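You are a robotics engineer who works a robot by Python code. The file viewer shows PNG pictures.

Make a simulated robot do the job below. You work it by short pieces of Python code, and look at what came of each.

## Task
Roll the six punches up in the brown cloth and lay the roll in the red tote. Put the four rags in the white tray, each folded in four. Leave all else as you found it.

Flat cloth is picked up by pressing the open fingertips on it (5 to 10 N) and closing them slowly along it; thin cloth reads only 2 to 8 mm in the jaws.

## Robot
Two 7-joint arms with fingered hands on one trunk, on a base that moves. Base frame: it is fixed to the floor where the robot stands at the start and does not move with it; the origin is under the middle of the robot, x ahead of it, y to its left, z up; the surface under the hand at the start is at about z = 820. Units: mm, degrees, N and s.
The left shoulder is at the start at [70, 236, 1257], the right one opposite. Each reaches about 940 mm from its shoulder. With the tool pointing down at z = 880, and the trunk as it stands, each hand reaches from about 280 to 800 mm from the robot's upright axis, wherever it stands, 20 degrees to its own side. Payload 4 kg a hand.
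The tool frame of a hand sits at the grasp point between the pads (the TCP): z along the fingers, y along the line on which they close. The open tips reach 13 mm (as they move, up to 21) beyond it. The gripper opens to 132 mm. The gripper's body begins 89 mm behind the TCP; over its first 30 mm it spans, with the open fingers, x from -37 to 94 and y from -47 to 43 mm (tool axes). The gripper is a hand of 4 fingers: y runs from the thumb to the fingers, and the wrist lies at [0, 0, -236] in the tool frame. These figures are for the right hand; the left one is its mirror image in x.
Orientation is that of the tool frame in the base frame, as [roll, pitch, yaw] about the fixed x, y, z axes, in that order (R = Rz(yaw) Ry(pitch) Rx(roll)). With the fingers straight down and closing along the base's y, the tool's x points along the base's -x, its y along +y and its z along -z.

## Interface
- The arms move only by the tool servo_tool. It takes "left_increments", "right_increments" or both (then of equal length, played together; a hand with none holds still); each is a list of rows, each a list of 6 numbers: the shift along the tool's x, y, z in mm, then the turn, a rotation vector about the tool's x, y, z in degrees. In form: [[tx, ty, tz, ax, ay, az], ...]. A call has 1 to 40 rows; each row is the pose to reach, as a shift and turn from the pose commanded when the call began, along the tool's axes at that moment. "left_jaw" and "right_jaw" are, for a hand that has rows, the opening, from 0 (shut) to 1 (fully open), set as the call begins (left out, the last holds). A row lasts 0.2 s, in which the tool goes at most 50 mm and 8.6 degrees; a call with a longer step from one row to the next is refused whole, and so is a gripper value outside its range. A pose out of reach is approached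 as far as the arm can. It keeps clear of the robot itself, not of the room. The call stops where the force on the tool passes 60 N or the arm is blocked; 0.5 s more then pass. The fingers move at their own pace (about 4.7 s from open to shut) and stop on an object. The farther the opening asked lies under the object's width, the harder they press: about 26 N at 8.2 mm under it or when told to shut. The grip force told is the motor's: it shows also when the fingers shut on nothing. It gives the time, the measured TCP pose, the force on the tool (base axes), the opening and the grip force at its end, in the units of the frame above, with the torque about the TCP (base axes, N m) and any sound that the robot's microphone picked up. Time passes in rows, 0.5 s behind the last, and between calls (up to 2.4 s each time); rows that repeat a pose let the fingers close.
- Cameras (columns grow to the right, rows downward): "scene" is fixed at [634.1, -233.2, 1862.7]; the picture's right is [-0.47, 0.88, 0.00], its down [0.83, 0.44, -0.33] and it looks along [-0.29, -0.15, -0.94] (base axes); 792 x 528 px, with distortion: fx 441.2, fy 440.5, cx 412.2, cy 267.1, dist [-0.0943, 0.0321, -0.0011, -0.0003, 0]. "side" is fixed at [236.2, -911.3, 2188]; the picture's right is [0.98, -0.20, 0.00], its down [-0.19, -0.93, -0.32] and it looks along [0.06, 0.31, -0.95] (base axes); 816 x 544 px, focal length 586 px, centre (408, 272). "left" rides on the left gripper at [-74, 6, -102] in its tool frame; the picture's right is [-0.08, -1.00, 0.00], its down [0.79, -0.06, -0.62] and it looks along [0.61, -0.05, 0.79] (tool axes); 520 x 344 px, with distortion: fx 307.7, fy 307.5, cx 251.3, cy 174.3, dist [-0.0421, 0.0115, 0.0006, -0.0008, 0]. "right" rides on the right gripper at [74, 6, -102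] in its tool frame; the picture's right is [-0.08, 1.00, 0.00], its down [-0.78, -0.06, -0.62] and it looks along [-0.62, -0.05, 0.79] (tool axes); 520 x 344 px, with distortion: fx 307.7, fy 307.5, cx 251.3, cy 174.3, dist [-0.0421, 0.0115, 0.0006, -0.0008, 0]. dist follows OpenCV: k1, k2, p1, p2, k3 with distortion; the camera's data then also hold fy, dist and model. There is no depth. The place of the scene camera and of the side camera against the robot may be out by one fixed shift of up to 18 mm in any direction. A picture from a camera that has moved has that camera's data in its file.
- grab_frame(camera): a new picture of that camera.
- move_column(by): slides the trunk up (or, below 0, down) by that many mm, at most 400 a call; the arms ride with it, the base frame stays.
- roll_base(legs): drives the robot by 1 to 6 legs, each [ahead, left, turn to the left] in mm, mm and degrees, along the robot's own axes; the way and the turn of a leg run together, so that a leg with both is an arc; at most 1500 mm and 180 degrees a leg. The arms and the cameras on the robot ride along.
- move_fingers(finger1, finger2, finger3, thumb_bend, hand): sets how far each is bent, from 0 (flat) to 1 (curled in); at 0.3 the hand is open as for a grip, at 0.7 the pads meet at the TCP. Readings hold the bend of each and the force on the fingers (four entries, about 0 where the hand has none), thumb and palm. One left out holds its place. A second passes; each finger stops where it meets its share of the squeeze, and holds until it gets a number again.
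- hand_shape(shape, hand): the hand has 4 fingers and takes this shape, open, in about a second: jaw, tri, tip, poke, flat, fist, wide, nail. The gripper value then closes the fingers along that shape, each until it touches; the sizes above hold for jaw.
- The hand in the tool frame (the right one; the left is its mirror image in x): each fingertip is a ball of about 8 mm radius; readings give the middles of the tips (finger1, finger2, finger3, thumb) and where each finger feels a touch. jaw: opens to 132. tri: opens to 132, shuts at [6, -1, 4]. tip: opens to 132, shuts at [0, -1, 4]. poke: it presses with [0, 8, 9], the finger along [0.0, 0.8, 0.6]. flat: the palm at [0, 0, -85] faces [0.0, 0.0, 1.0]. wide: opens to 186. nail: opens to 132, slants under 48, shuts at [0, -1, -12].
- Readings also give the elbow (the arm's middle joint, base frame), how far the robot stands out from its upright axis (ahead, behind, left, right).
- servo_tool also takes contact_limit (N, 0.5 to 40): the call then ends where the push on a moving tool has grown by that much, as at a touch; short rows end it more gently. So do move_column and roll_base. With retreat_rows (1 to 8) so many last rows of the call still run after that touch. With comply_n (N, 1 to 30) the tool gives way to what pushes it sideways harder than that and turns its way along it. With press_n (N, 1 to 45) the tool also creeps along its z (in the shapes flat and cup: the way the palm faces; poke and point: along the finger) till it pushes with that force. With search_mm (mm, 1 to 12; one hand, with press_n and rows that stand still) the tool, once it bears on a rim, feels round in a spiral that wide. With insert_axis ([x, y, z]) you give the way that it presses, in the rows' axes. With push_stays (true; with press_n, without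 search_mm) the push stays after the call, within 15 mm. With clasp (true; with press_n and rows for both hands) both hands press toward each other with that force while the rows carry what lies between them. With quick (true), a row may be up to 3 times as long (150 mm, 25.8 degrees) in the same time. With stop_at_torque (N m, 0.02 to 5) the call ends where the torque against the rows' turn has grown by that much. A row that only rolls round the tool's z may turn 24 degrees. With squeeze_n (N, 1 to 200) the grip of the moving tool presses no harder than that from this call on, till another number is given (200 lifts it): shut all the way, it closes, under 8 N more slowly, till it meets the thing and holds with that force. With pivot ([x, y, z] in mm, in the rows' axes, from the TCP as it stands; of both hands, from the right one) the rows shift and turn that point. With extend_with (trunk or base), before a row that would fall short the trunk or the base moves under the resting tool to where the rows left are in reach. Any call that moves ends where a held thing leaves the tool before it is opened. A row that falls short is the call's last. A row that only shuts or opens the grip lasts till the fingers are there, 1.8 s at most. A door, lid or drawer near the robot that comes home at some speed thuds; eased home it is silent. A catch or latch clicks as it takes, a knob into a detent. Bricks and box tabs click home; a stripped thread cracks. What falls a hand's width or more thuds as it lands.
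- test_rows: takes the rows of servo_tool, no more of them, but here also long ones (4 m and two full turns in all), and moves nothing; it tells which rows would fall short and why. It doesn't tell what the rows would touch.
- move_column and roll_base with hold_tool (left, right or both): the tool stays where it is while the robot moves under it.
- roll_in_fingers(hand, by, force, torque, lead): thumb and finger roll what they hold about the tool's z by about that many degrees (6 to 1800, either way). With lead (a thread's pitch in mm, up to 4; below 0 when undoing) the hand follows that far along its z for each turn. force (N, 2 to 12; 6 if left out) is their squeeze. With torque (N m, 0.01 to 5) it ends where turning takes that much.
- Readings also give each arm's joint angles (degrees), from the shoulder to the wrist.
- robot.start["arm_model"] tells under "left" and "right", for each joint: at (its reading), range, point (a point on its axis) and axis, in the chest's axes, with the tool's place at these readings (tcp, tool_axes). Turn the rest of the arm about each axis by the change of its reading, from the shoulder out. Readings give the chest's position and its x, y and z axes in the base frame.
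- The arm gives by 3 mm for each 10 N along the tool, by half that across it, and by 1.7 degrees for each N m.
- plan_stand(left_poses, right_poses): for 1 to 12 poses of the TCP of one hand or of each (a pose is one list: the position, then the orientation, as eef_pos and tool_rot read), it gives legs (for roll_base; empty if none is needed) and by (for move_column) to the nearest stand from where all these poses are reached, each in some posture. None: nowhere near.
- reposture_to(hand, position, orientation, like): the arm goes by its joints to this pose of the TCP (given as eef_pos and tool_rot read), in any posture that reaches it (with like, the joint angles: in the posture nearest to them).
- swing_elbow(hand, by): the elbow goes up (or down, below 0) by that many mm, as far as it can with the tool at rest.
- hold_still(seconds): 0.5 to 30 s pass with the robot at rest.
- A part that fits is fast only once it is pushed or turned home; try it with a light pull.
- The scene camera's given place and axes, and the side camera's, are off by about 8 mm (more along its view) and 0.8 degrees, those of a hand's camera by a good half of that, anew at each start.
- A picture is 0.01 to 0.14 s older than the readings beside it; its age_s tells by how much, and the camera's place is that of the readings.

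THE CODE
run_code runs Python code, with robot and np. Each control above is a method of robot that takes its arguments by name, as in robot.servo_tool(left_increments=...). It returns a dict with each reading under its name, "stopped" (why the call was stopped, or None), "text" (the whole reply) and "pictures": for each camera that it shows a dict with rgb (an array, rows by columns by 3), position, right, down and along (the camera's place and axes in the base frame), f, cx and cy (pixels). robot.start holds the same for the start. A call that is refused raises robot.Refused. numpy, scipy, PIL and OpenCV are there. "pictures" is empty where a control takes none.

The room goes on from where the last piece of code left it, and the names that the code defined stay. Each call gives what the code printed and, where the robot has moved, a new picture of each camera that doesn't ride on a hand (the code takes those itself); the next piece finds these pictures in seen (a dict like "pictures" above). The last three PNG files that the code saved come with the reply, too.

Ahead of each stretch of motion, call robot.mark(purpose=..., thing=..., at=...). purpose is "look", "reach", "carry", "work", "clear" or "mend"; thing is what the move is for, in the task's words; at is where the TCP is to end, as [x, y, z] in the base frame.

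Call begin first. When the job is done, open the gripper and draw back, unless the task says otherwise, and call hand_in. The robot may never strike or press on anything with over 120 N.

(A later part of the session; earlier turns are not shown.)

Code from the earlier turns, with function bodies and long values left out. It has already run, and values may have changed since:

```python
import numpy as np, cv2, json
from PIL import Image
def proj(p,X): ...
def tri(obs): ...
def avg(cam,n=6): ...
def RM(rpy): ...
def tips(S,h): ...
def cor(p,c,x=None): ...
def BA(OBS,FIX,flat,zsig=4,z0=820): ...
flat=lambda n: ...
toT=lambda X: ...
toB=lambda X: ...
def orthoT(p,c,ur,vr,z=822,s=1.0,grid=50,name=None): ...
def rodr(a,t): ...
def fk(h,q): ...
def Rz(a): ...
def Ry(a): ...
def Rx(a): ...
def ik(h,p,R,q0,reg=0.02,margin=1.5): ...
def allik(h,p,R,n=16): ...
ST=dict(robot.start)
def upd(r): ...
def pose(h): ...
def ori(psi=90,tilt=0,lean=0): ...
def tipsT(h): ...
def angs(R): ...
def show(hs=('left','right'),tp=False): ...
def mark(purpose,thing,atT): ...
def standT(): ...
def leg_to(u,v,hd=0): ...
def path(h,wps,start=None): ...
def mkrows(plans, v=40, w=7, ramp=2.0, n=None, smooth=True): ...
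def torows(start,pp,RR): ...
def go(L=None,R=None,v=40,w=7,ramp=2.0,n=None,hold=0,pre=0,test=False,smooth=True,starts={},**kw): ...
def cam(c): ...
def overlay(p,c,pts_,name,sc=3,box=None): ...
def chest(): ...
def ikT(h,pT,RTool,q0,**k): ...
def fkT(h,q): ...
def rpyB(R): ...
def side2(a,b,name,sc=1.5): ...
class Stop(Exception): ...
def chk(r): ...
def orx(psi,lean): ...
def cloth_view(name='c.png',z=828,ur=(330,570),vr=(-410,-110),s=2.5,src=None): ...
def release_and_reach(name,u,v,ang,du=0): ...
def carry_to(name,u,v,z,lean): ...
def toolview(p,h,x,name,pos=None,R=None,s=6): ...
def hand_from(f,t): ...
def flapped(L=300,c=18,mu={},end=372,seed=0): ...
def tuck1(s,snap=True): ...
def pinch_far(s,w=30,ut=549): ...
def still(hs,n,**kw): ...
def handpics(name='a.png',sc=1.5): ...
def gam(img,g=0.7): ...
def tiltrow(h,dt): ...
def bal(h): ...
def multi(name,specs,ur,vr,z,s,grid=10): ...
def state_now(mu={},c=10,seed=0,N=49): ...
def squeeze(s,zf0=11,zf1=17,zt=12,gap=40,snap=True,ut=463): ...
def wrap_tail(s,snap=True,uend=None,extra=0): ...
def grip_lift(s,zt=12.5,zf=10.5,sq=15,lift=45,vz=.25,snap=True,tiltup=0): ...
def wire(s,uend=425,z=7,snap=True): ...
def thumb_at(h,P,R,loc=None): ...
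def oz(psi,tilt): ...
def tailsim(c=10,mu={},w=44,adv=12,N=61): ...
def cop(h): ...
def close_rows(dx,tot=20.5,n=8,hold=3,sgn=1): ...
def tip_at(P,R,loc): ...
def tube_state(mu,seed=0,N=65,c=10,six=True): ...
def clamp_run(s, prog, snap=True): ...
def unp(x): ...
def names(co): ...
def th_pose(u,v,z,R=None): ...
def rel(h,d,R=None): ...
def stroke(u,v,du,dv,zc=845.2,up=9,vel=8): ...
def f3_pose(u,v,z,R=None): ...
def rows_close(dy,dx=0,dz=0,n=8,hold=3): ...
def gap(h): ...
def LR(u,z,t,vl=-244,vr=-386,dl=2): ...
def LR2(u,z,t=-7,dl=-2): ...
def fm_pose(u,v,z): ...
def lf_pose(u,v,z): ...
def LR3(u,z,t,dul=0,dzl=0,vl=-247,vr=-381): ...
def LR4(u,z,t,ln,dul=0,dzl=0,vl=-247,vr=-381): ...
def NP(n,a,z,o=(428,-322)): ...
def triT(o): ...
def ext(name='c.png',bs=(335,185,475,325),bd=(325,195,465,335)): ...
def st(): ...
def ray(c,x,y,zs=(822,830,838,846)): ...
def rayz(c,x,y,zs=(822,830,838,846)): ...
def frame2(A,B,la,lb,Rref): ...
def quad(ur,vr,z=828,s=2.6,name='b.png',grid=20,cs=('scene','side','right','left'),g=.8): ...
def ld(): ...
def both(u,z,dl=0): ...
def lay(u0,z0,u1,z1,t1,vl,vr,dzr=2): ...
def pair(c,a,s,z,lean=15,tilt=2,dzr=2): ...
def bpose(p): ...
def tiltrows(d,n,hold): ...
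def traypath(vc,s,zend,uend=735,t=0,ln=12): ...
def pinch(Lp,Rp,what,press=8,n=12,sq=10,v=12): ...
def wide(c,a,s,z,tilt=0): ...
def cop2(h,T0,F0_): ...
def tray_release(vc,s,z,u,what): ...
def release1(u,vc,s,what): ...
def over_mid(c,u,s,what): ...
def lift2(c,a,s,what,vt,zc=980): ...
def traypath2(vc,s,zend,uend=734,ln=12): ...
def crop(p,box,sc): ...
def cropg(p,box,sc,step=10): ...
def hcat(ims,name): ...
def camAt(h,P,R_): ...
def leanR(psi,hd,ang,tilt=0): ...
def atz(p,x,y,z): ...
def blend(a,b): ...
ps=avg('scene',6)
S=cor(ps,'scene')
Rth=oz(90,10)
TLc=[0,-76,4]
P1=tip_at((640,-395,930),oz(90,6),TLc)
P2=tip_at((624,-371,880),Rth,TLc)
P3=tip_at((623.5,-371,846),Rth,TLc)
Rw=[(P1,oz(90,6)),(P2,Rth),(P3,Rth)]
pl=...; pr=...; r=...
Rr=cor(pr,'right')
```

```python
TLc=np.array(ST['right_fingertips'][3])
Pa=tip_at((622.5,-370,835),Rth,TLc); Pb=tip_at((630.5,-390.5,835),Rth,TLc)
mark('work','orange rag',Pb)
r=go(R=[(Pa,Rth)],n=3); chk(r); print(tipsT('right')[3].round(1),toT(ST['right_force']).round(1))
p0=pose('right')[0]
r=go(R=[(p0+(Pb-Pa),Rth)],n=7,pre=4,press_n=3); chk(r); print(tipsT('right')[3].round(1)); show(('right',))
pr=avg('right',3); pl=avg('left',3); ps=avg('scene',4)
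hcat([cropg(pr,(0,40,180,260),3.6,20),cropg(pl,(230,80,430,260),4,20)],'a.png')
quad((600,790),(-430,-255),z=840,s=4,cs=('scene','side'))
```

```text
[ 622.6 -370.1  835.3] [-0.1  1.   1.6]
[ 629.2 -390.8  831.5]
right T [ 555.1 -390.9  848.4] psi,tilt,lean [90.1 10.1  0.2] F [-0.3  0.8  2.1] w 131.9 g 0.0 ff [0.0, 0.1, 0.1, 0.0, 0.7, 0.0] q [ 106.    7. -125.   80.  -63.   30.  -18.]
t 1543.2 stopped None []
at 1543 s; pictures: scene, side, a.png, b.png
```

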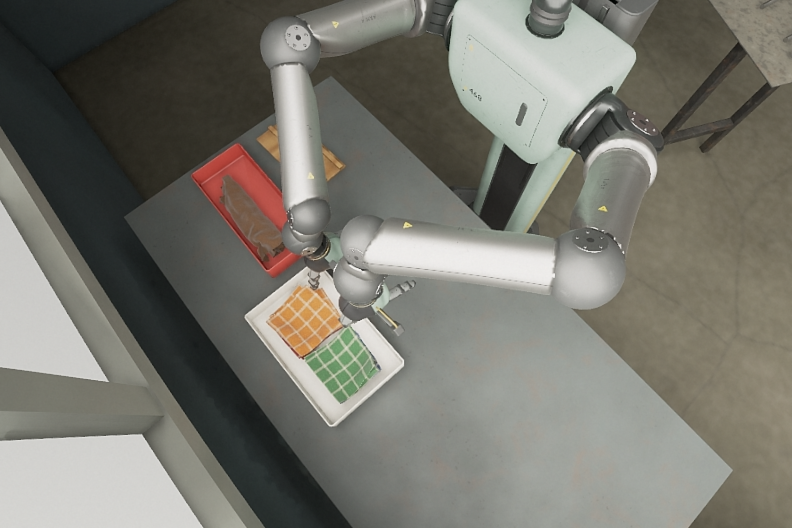

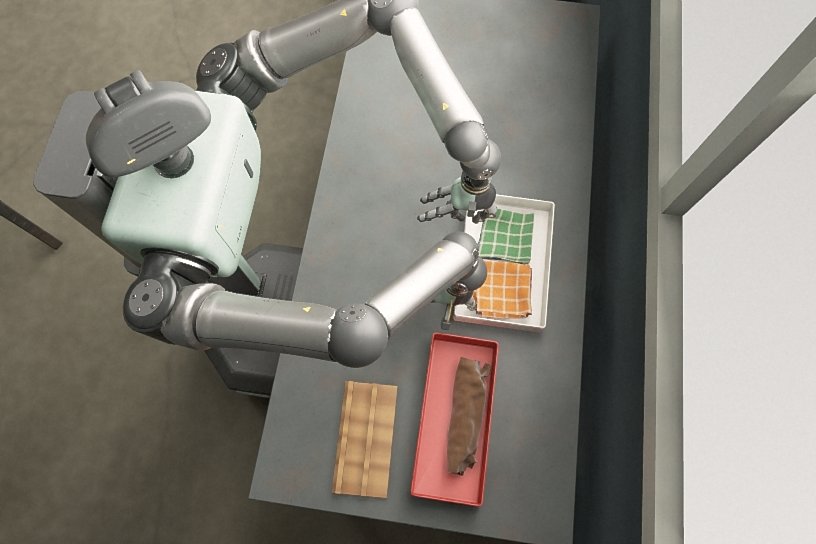

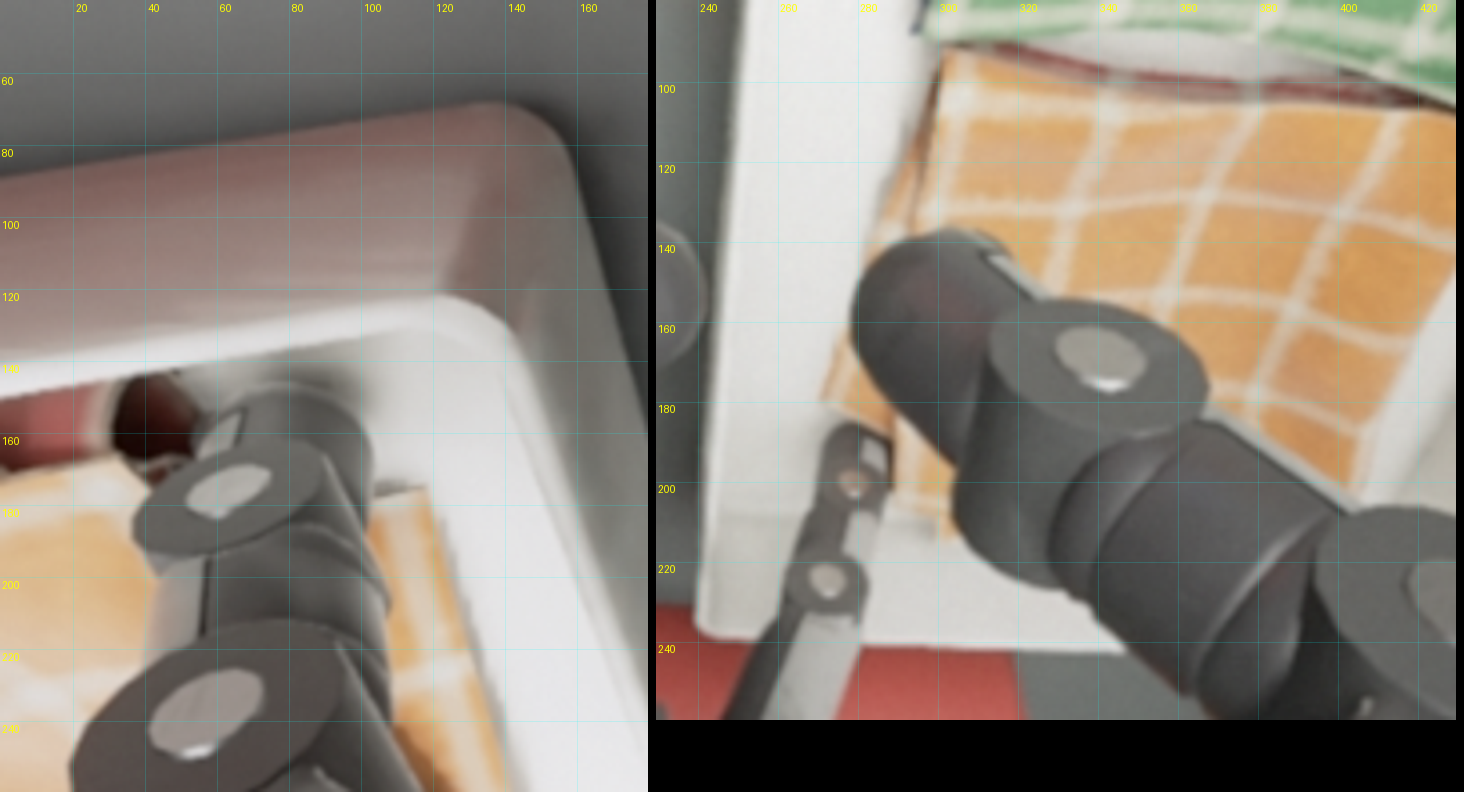

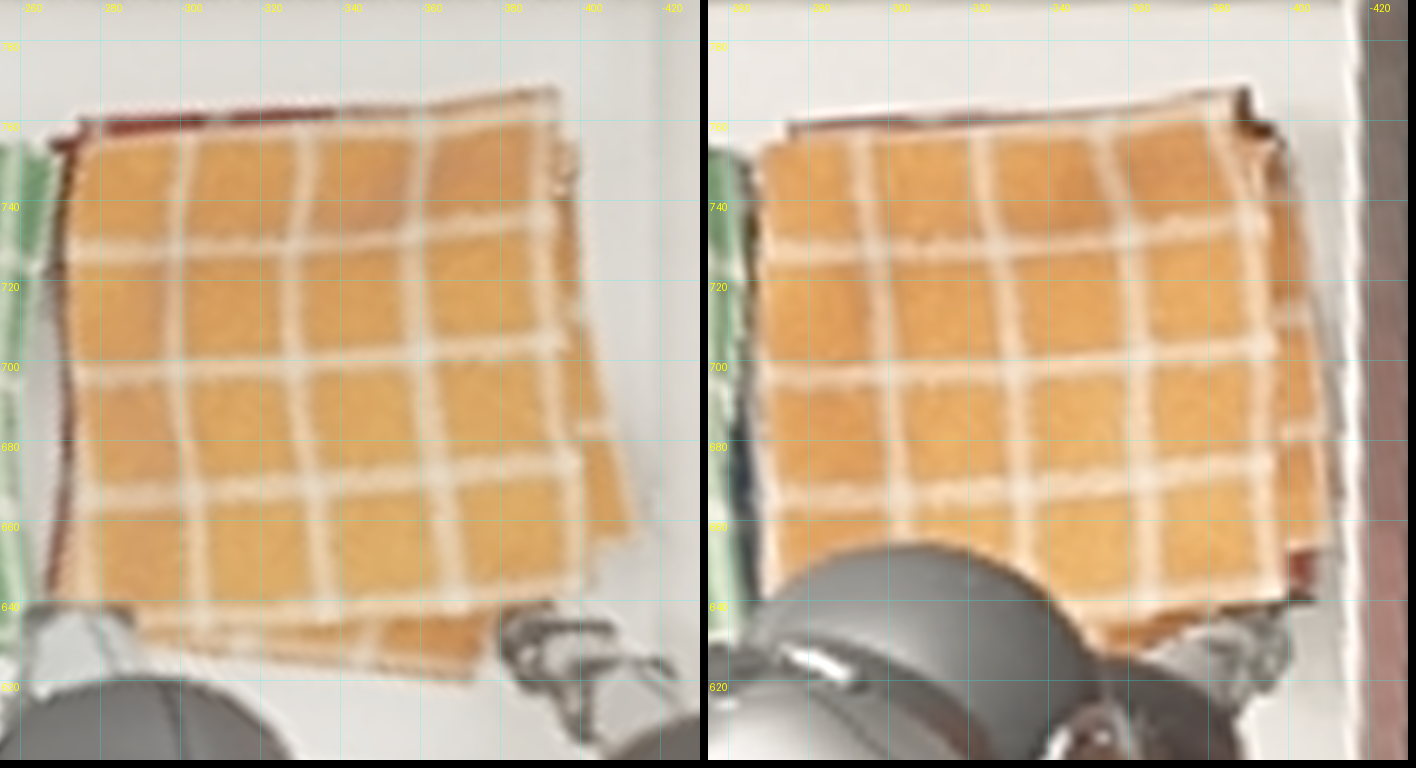

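```python
W=[tip_at((628,-387,840),Rth,TLc),tip_at((623.5,-372,840),Rth,TLc),tip_at((623,-369.5,831.5),Rth,TLc)]
mark('mend','orange rag',W[-1])
r=go(R=[(w_,Rth) for w_ in W],n=7); chk(r); print(tipsT('right')[3].round(1),toT(ST['right_force']).round(1),ST['right_finger forces'])
r=still(('right',),3,press_n=5); print(tipsT('right')[3].round(1),toT(ST['right_force']).round(1),ST['right_finger forces'])
pr=avg('right',2); pl=avg('left',2)
hcat([cropg(pr,(0,40,180,260),3.6,20),cropg(pl,(230,80,430,260),4,20)],'a.png')
```

```text
[ 623.6 -370.8  832.4] [-1.2  1.6  3.6] [0.0, 0.0, 0.0, 0.0, 0.1, 0.0]
[ 622.6 -369.6  832.4] [-1.3  1.5  4.9] [0.0, 0.1, 0.1, 0.0, 0.0, 0.0]
at 1546 s; pictures: scene, side, a.png
```

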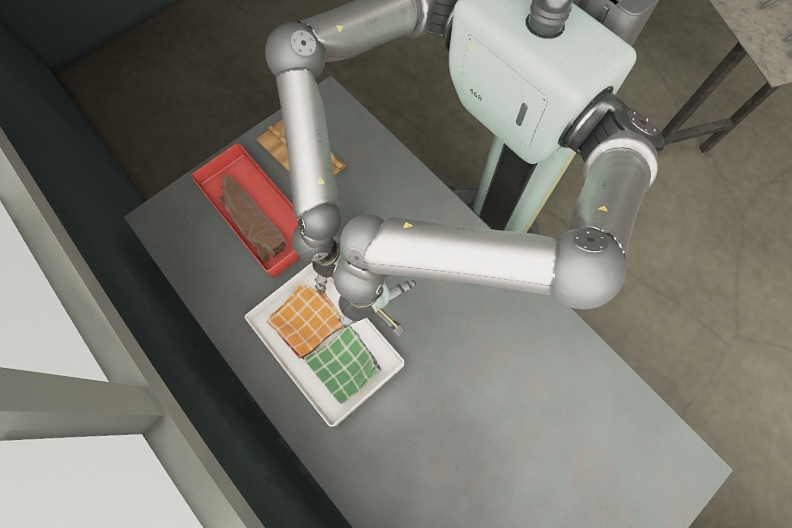

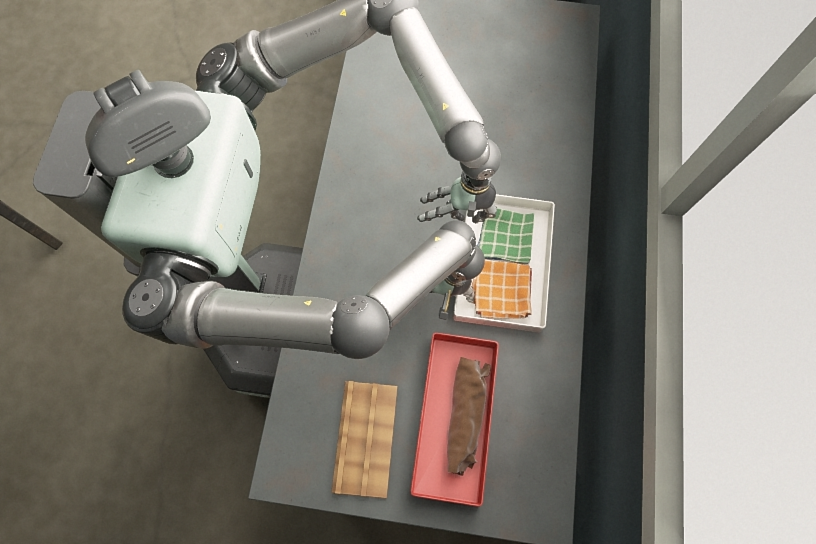

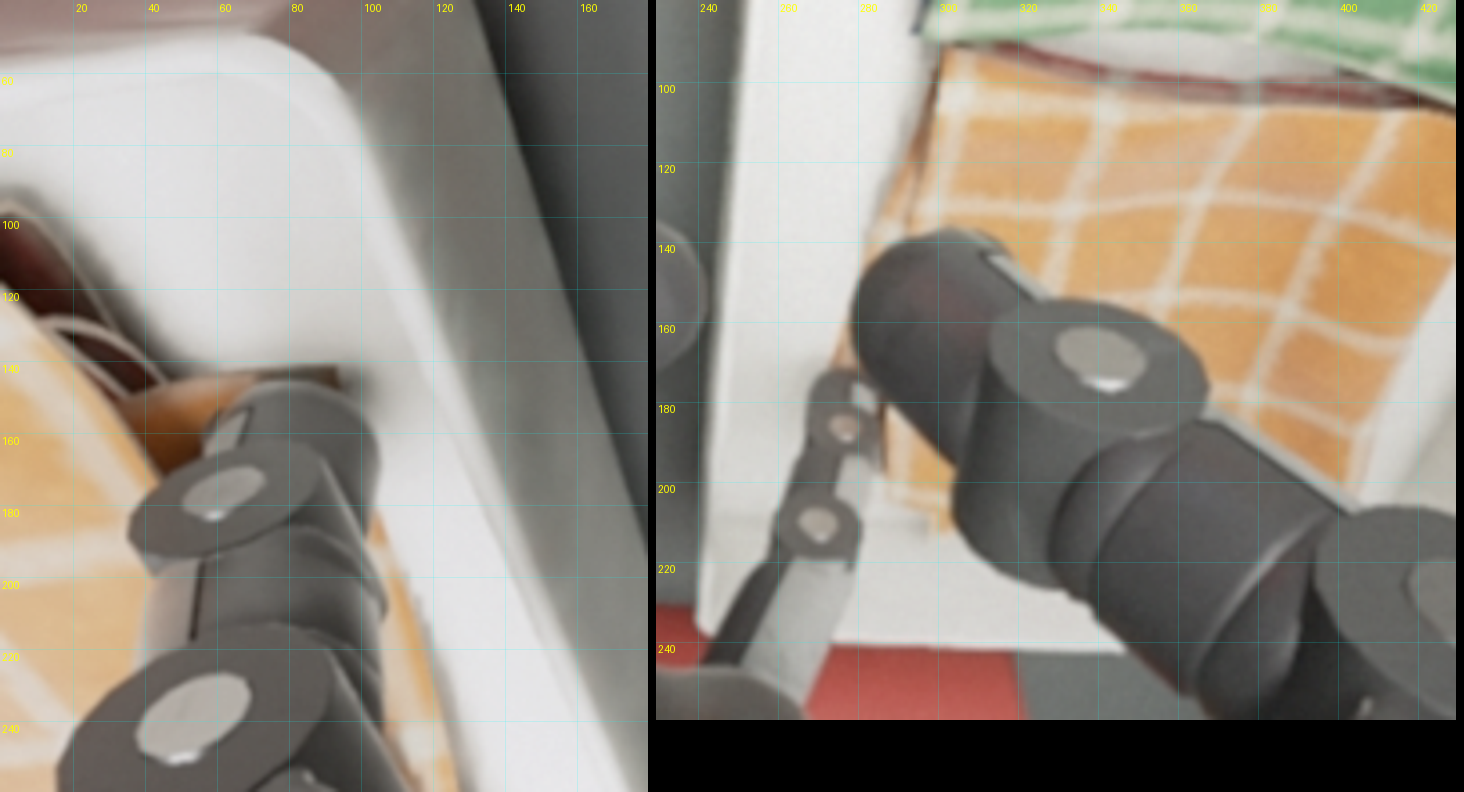

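```python
p0,Rn=pose('right'); d=np.array([8.5,-21.5,0])
mark('work','orange rag',p0+d)
r=go(R=[(p0+d,Rn)],n=7,hold=1,press_n=4.5); chk(r); print(tipsT('right')[3].round(1)); show(('right',))
pr=avg('right',3); pl=avg('left',3); ps=avg('scene',4)
hcat([cropg(pr,(0,40,180,260),3.6,20),cropg(pl,(230,80,430,260),4,20)],'a.png')
quad((600,790),(-430,-255),z=840,s=4,cs=('scene','side'))
```

```text
[ 632.8 -390.5  832.4]
right T [ 558.2 -390.2  847.5] psi,tilt,lean [89.9  9.3  0. ] F [-1.   3.3  6.1] w 131.2 g 0.1 ff [0.1, 0.0, 0.0, 0.0, 0.0, 0.0] q [ 105.    7. -125.   79.  -63.   30.  -18.]
t 1548.2 stopped None []
at 1548 s; pictures: scene, side, a.png, b.png
```

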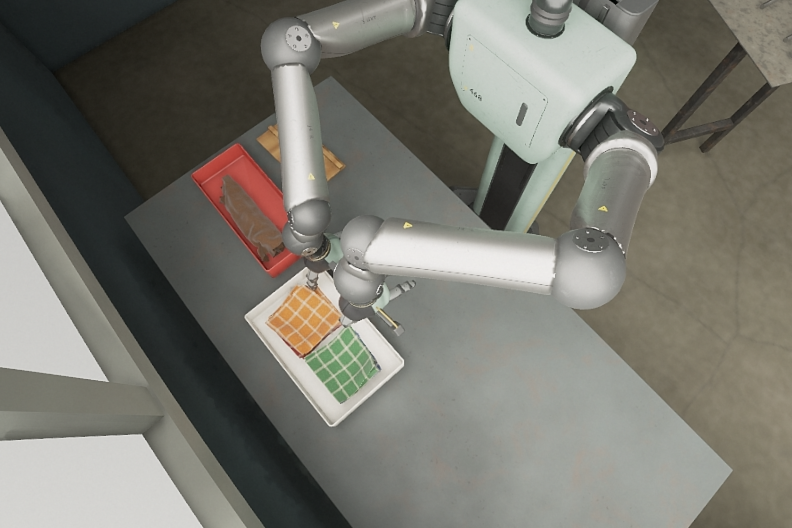

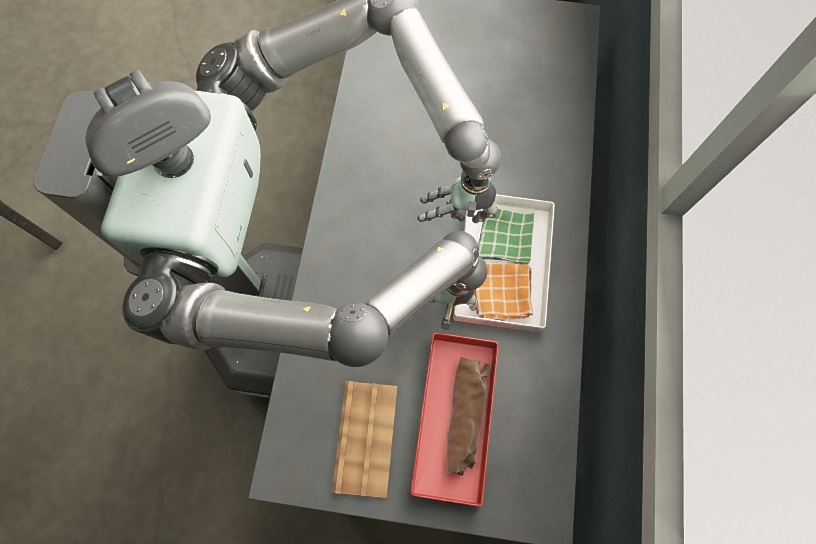

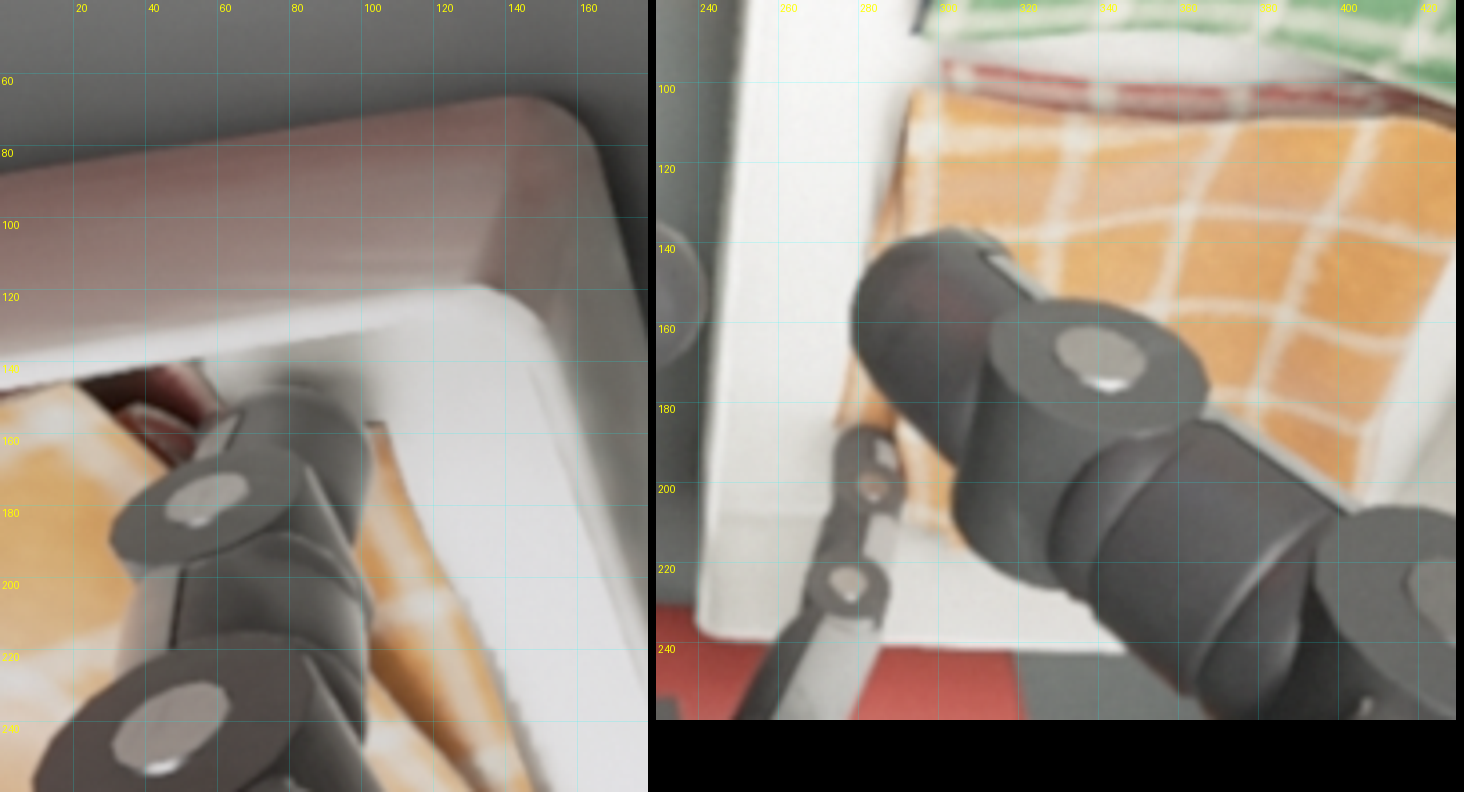

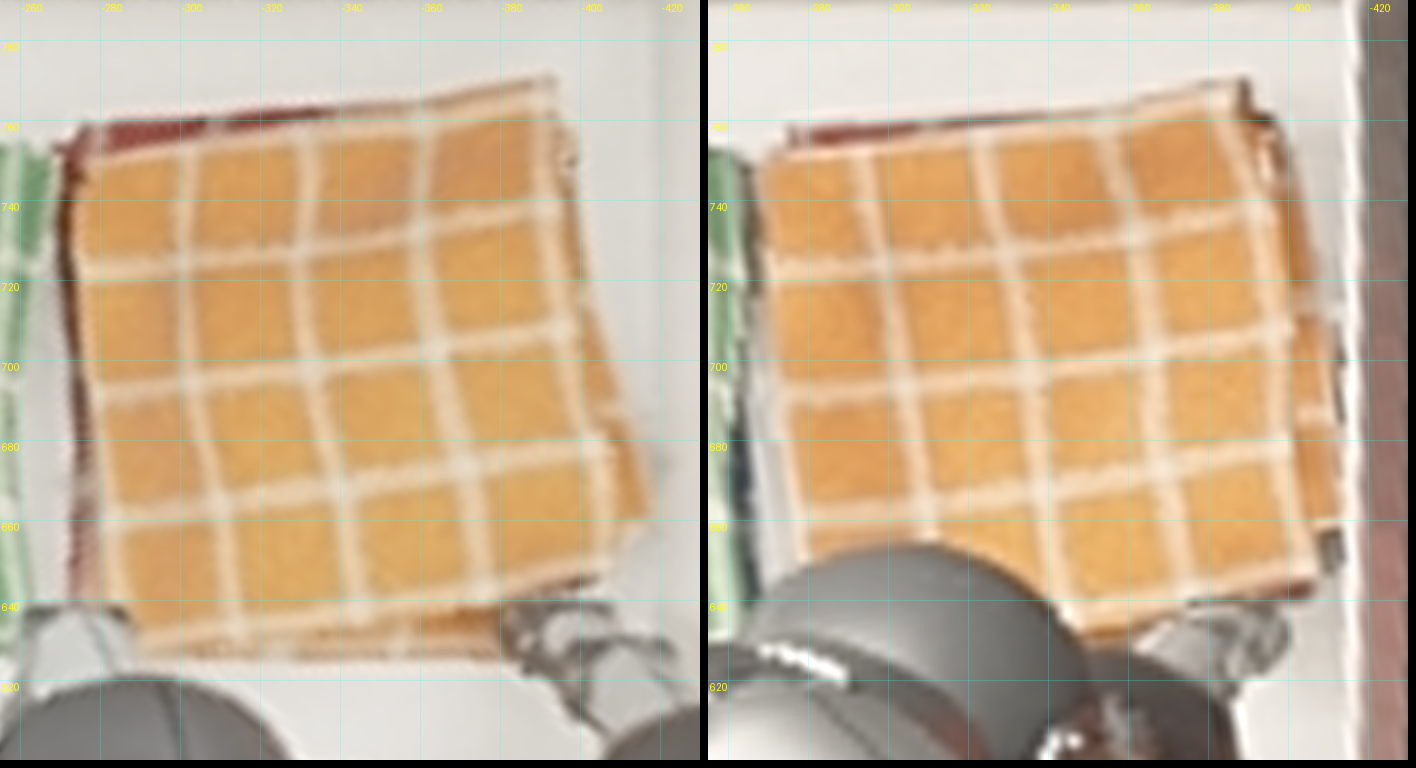

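```python
Rr=cor(pr,'right'); Ll=cor(pl,'left'); S=cor(ps,'scene'); pd=avg('side',4); D=cor(pd,'side')
print('C',[atz(Rr,106.5,158,z) for z in (825,828,831)],[atz(Ll,274,185,z) for z in (825,828,831)])
print('A',[atz(Rr,20,146,z) for z in (838,842,846)])
print('red edge',[atz(Rr,56,140,z) for z in (825,830)])
hcat([cropg(ps,(275,270,335,320),13,5),cropg(pd,(465,290,525,335),13,5)],'a.png')
```

```text
C [array([ 623., -389.,  825.]), array([ 622., -391.,  828.]), array([ 620., -393.,  831.])] [array([ 623., -386.,  825.]), array([ 623., -383.,  828.]), array([ 622., -380.,  831.])]
A [array([ 647., -408.,  838.]), array([ 644., -410.,  842.]), array([ 641., -412.,  846.])]
red edge [array([ 640., -402.,  825.]), array([ 637., -405.,  830.])]
at 1548 s; pictures: a.png
```

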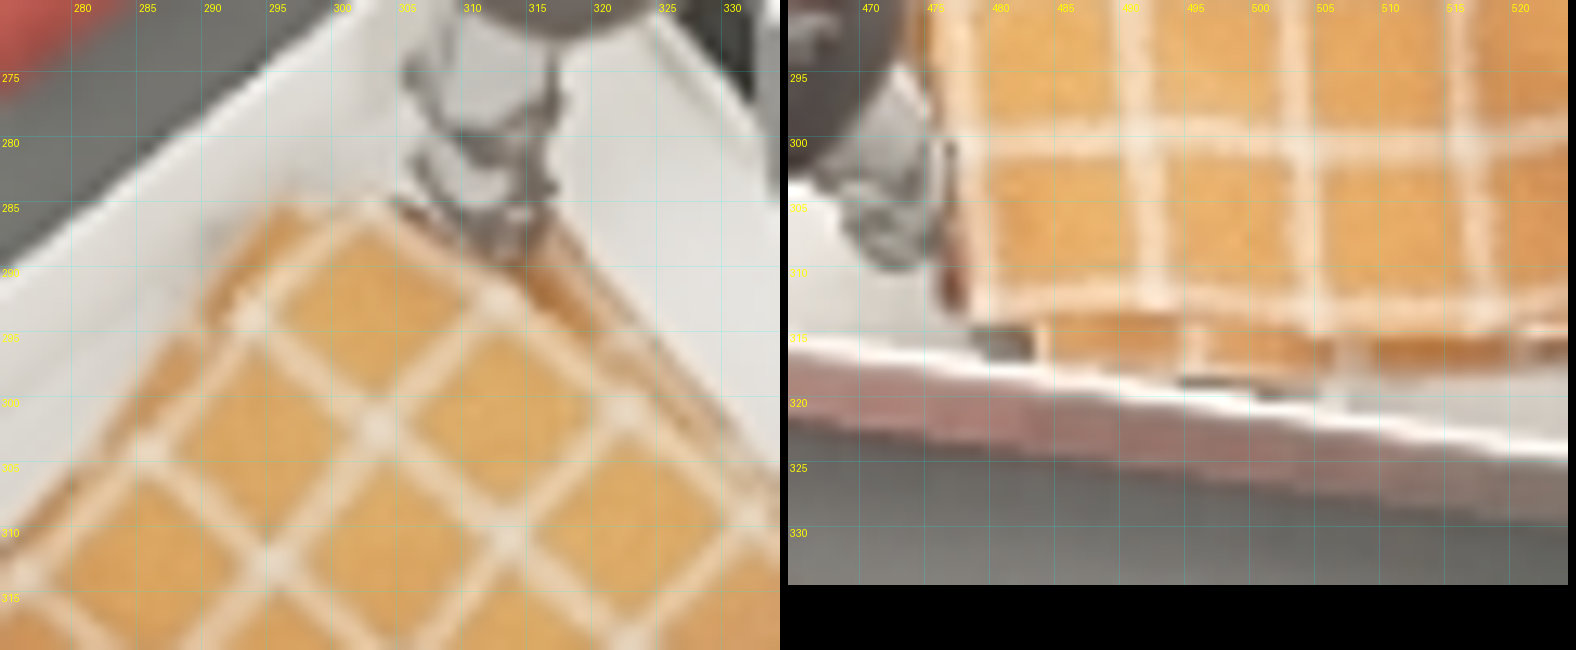

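```python
p0,Rn=pose('right'); pL,RL=pose('left')
Rw=[(p0+np.array([-3,1,14]),Rn),(p0+np.array([-10,0,70]),Rn),(np.array([500,-420,975.]),oz(90,5)),(np.array([420,-470,1000.]),oz(90,0))]
Lw=[(pL+np.array([-3,1,1]),RL),(pL+np.array([-25,5,6]),RL),(np.array([500,-215,992.]),oz(90,0)),(np.array([420,-195,1000.]),oz(90,0))]
r=go(L=Lw,R=Rw,n=20,test=True)
if 'every row' in r['text']:
    mark('clear','orange rag',Rw[-1][0])
    r=go(L=Lw,R=Rw,n=20,left_jaw=1.0,right_jaw=1.0,squeeze_n=200); chk(r); show()
    handpics('c.png',1.5)
    quad((580,800),(-440,-100),z=842,s=2.3,cs=('scene','side'))
    quad((340,720),(-850,-460),z=835,s=2.0,cs=('scene','side'),name='a.png')
```

```text
20 rows: every row is in reach
left fingertips at the last pose, as now bent (base frame): [[242.0, -270.0, 1013.0], [316.0, -321.0, 996.0], [226.0, -313.0, 1013.0], [346.0, -332.0, 997.0]]
right fingertips at the last pose, as now bent (base frame): [[132.0, -571.0, 1015.0], [167.0, -560.0, 997.0], [148.0, -528.0, 1014.0], [308.0, -611.0, 997.0]]
left T [ 421.  -196.1 1000.6] psi,tilt,lean [90.   0.2  0.3] F [ 0.2 -0.   0.4] w 131.9 g 0.2 ff [0.0, 0.0, 0.0, 0.1, 0.0, 0.1] q [ 130.   34. -114.  128.  -70.   25.    1.]
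right T [ 421.  -469.8 1001.5] psi,tilt,lean [89.8  0.8 -0.4] F [0.1 1.  1.4] w 131.2 g 0.0 ff [0.0, 0.0, 0.1, 0.0, 0.0, 0.1] q [ 127.   32. -110.  127.  -72.   26.    3.]
t 1553.3 stopped None []
at 1553 s; pictures: scene, side, c.png, b.png, a.png
```

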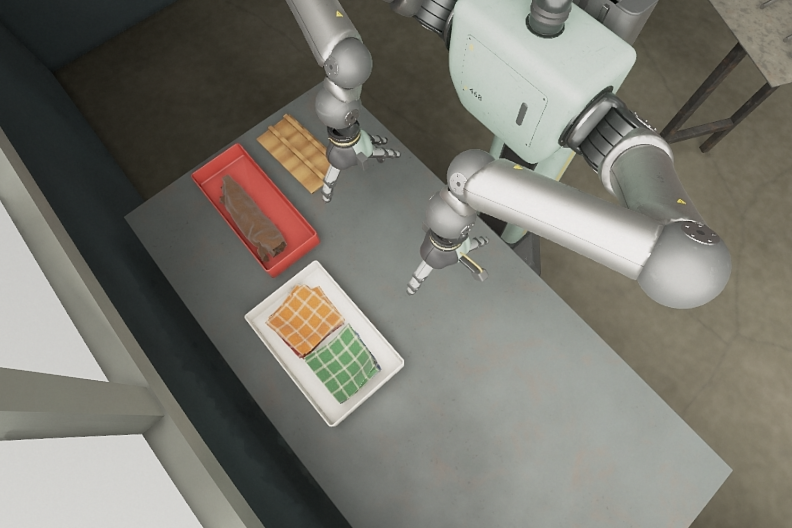

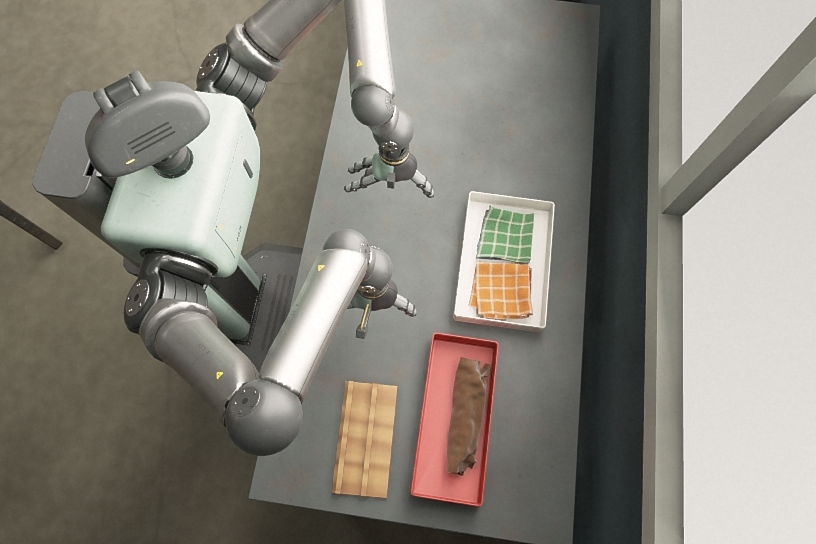

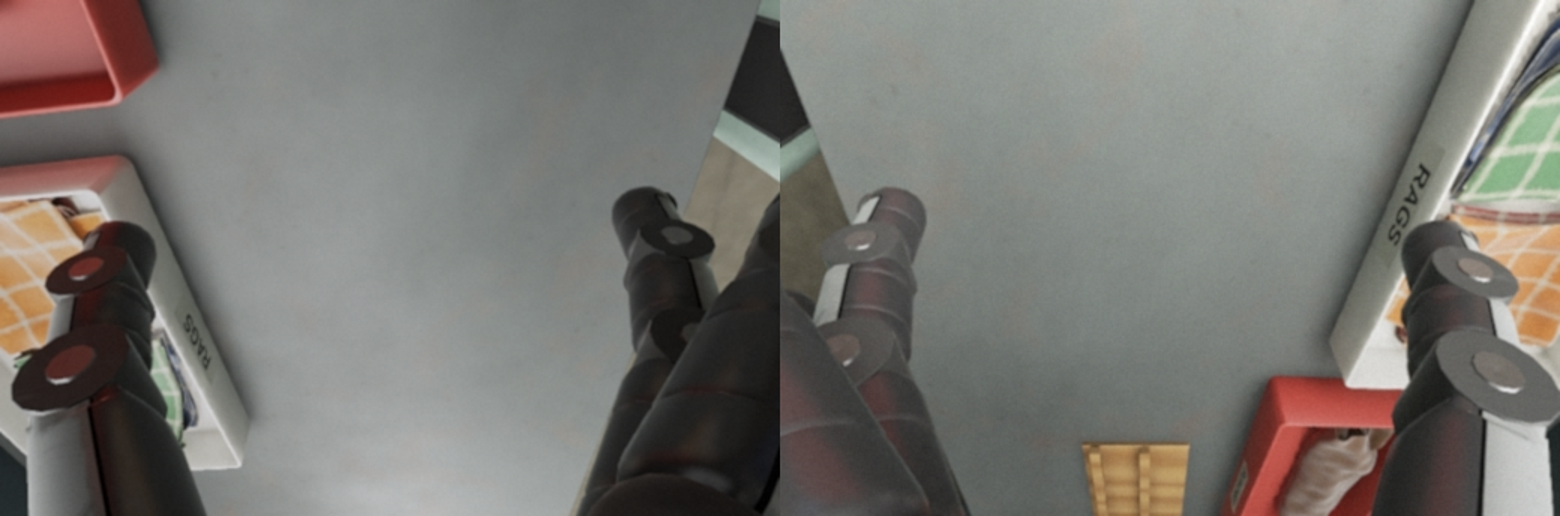

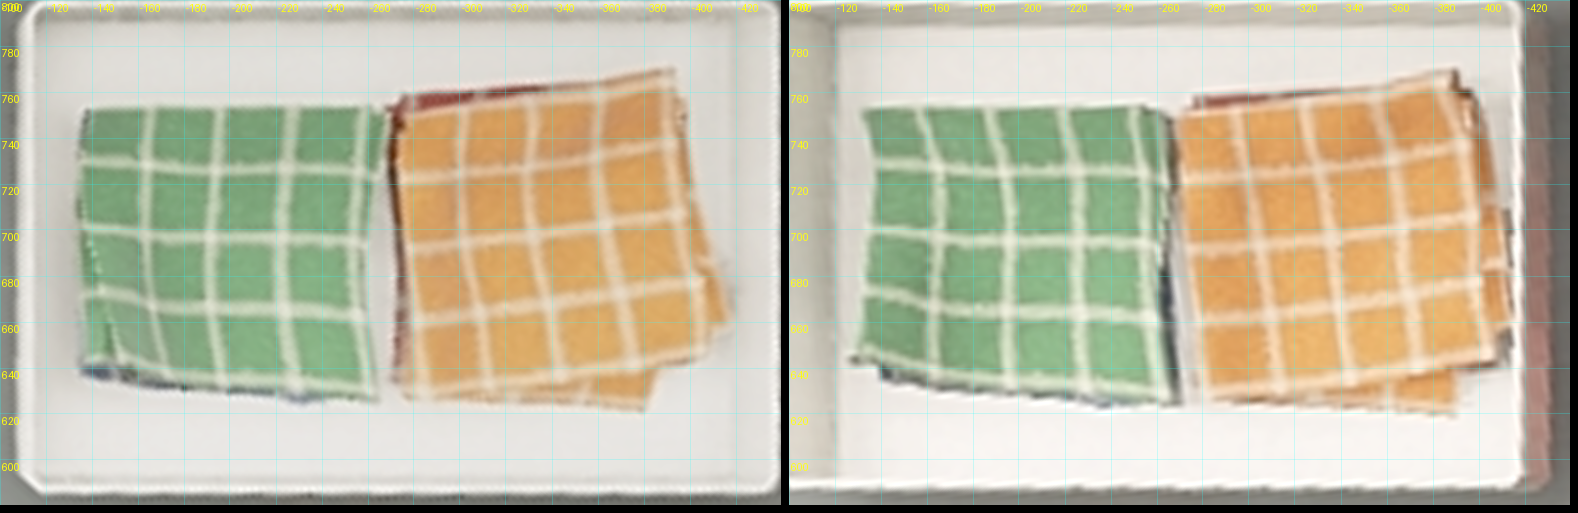

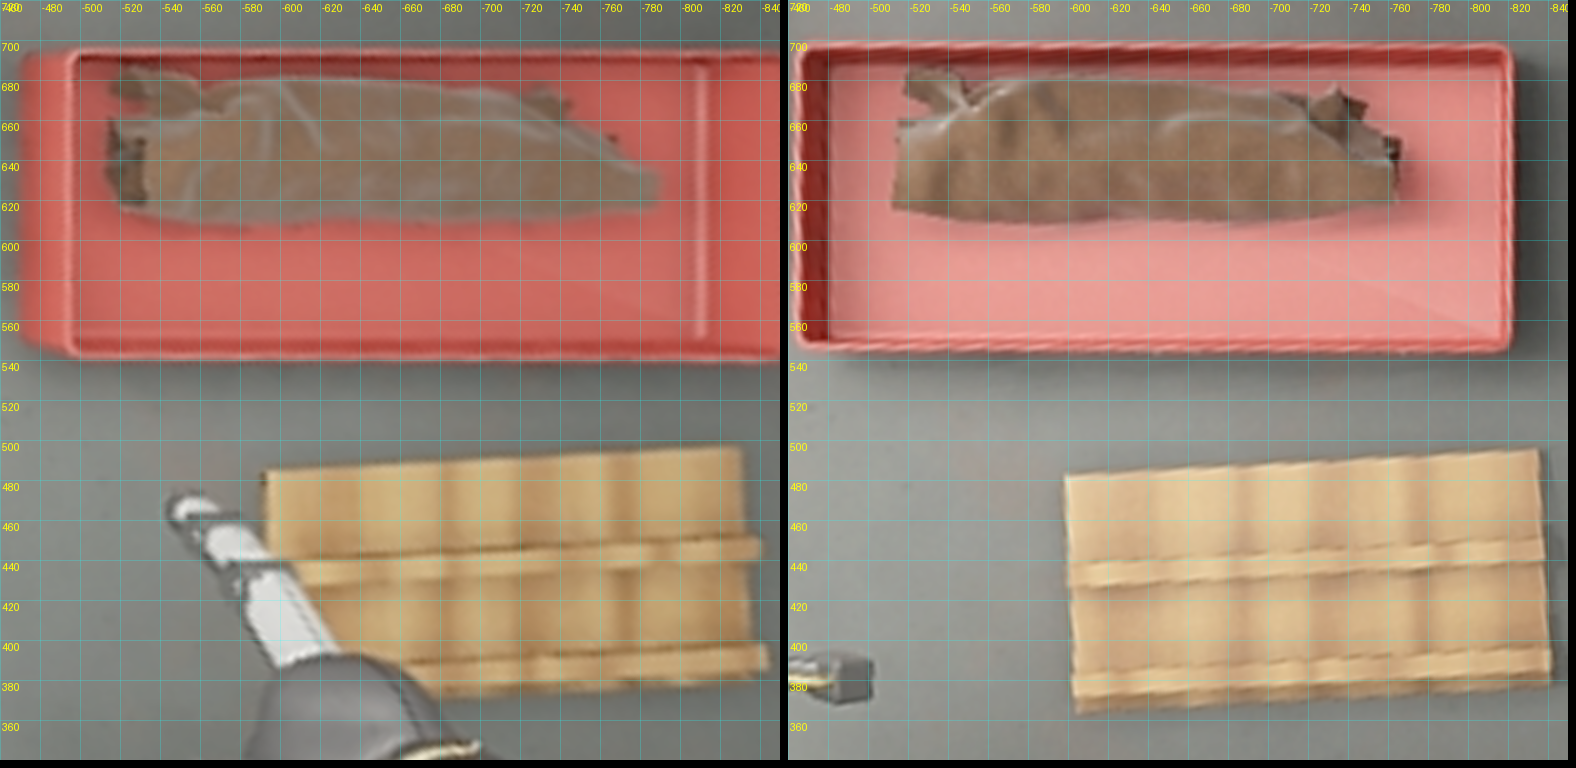

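```python
s0=robot.start['pictures']['side']['rgb']; s1=avg('side',4)['rgb']
box=(300,0,620,544)
ims=[Image.fromarray(x).crop(box).resize((560,952),Image.BICUBIC) for x in (s0,s1,((s0.astype(int)+s1)//2).astype(np.uint8))]
hcat(ims,'a.png')
```

```text
at 1553 s; pictures: a.png
```

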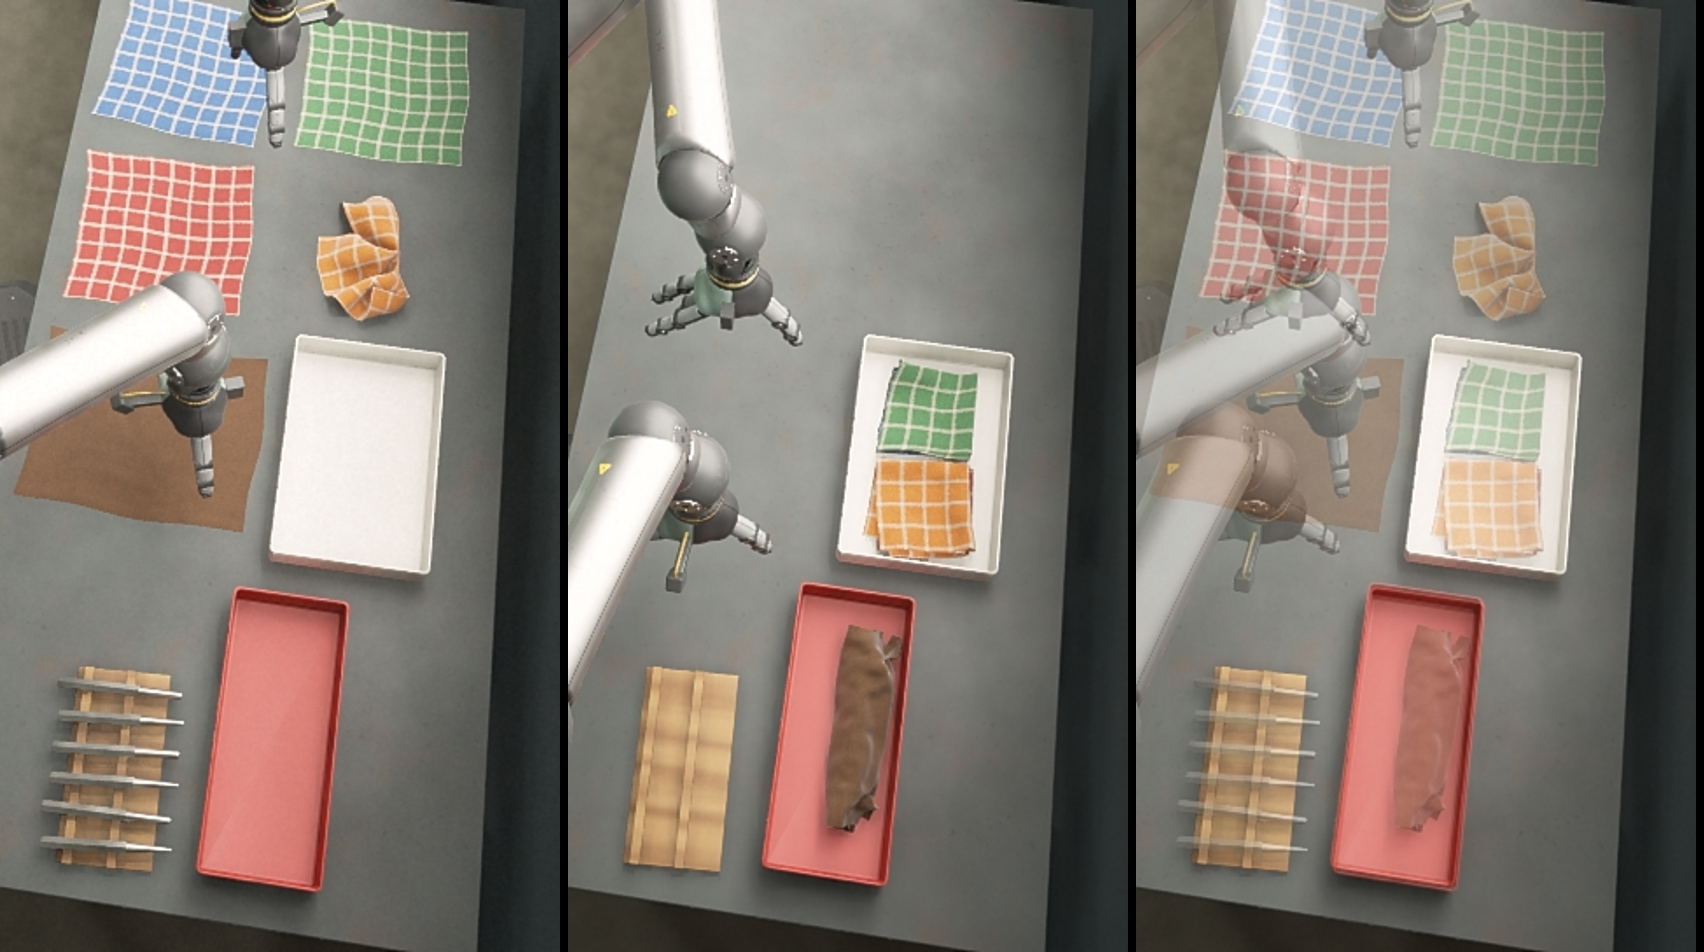

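Request:
hand_in()

```text
Handed in.
```

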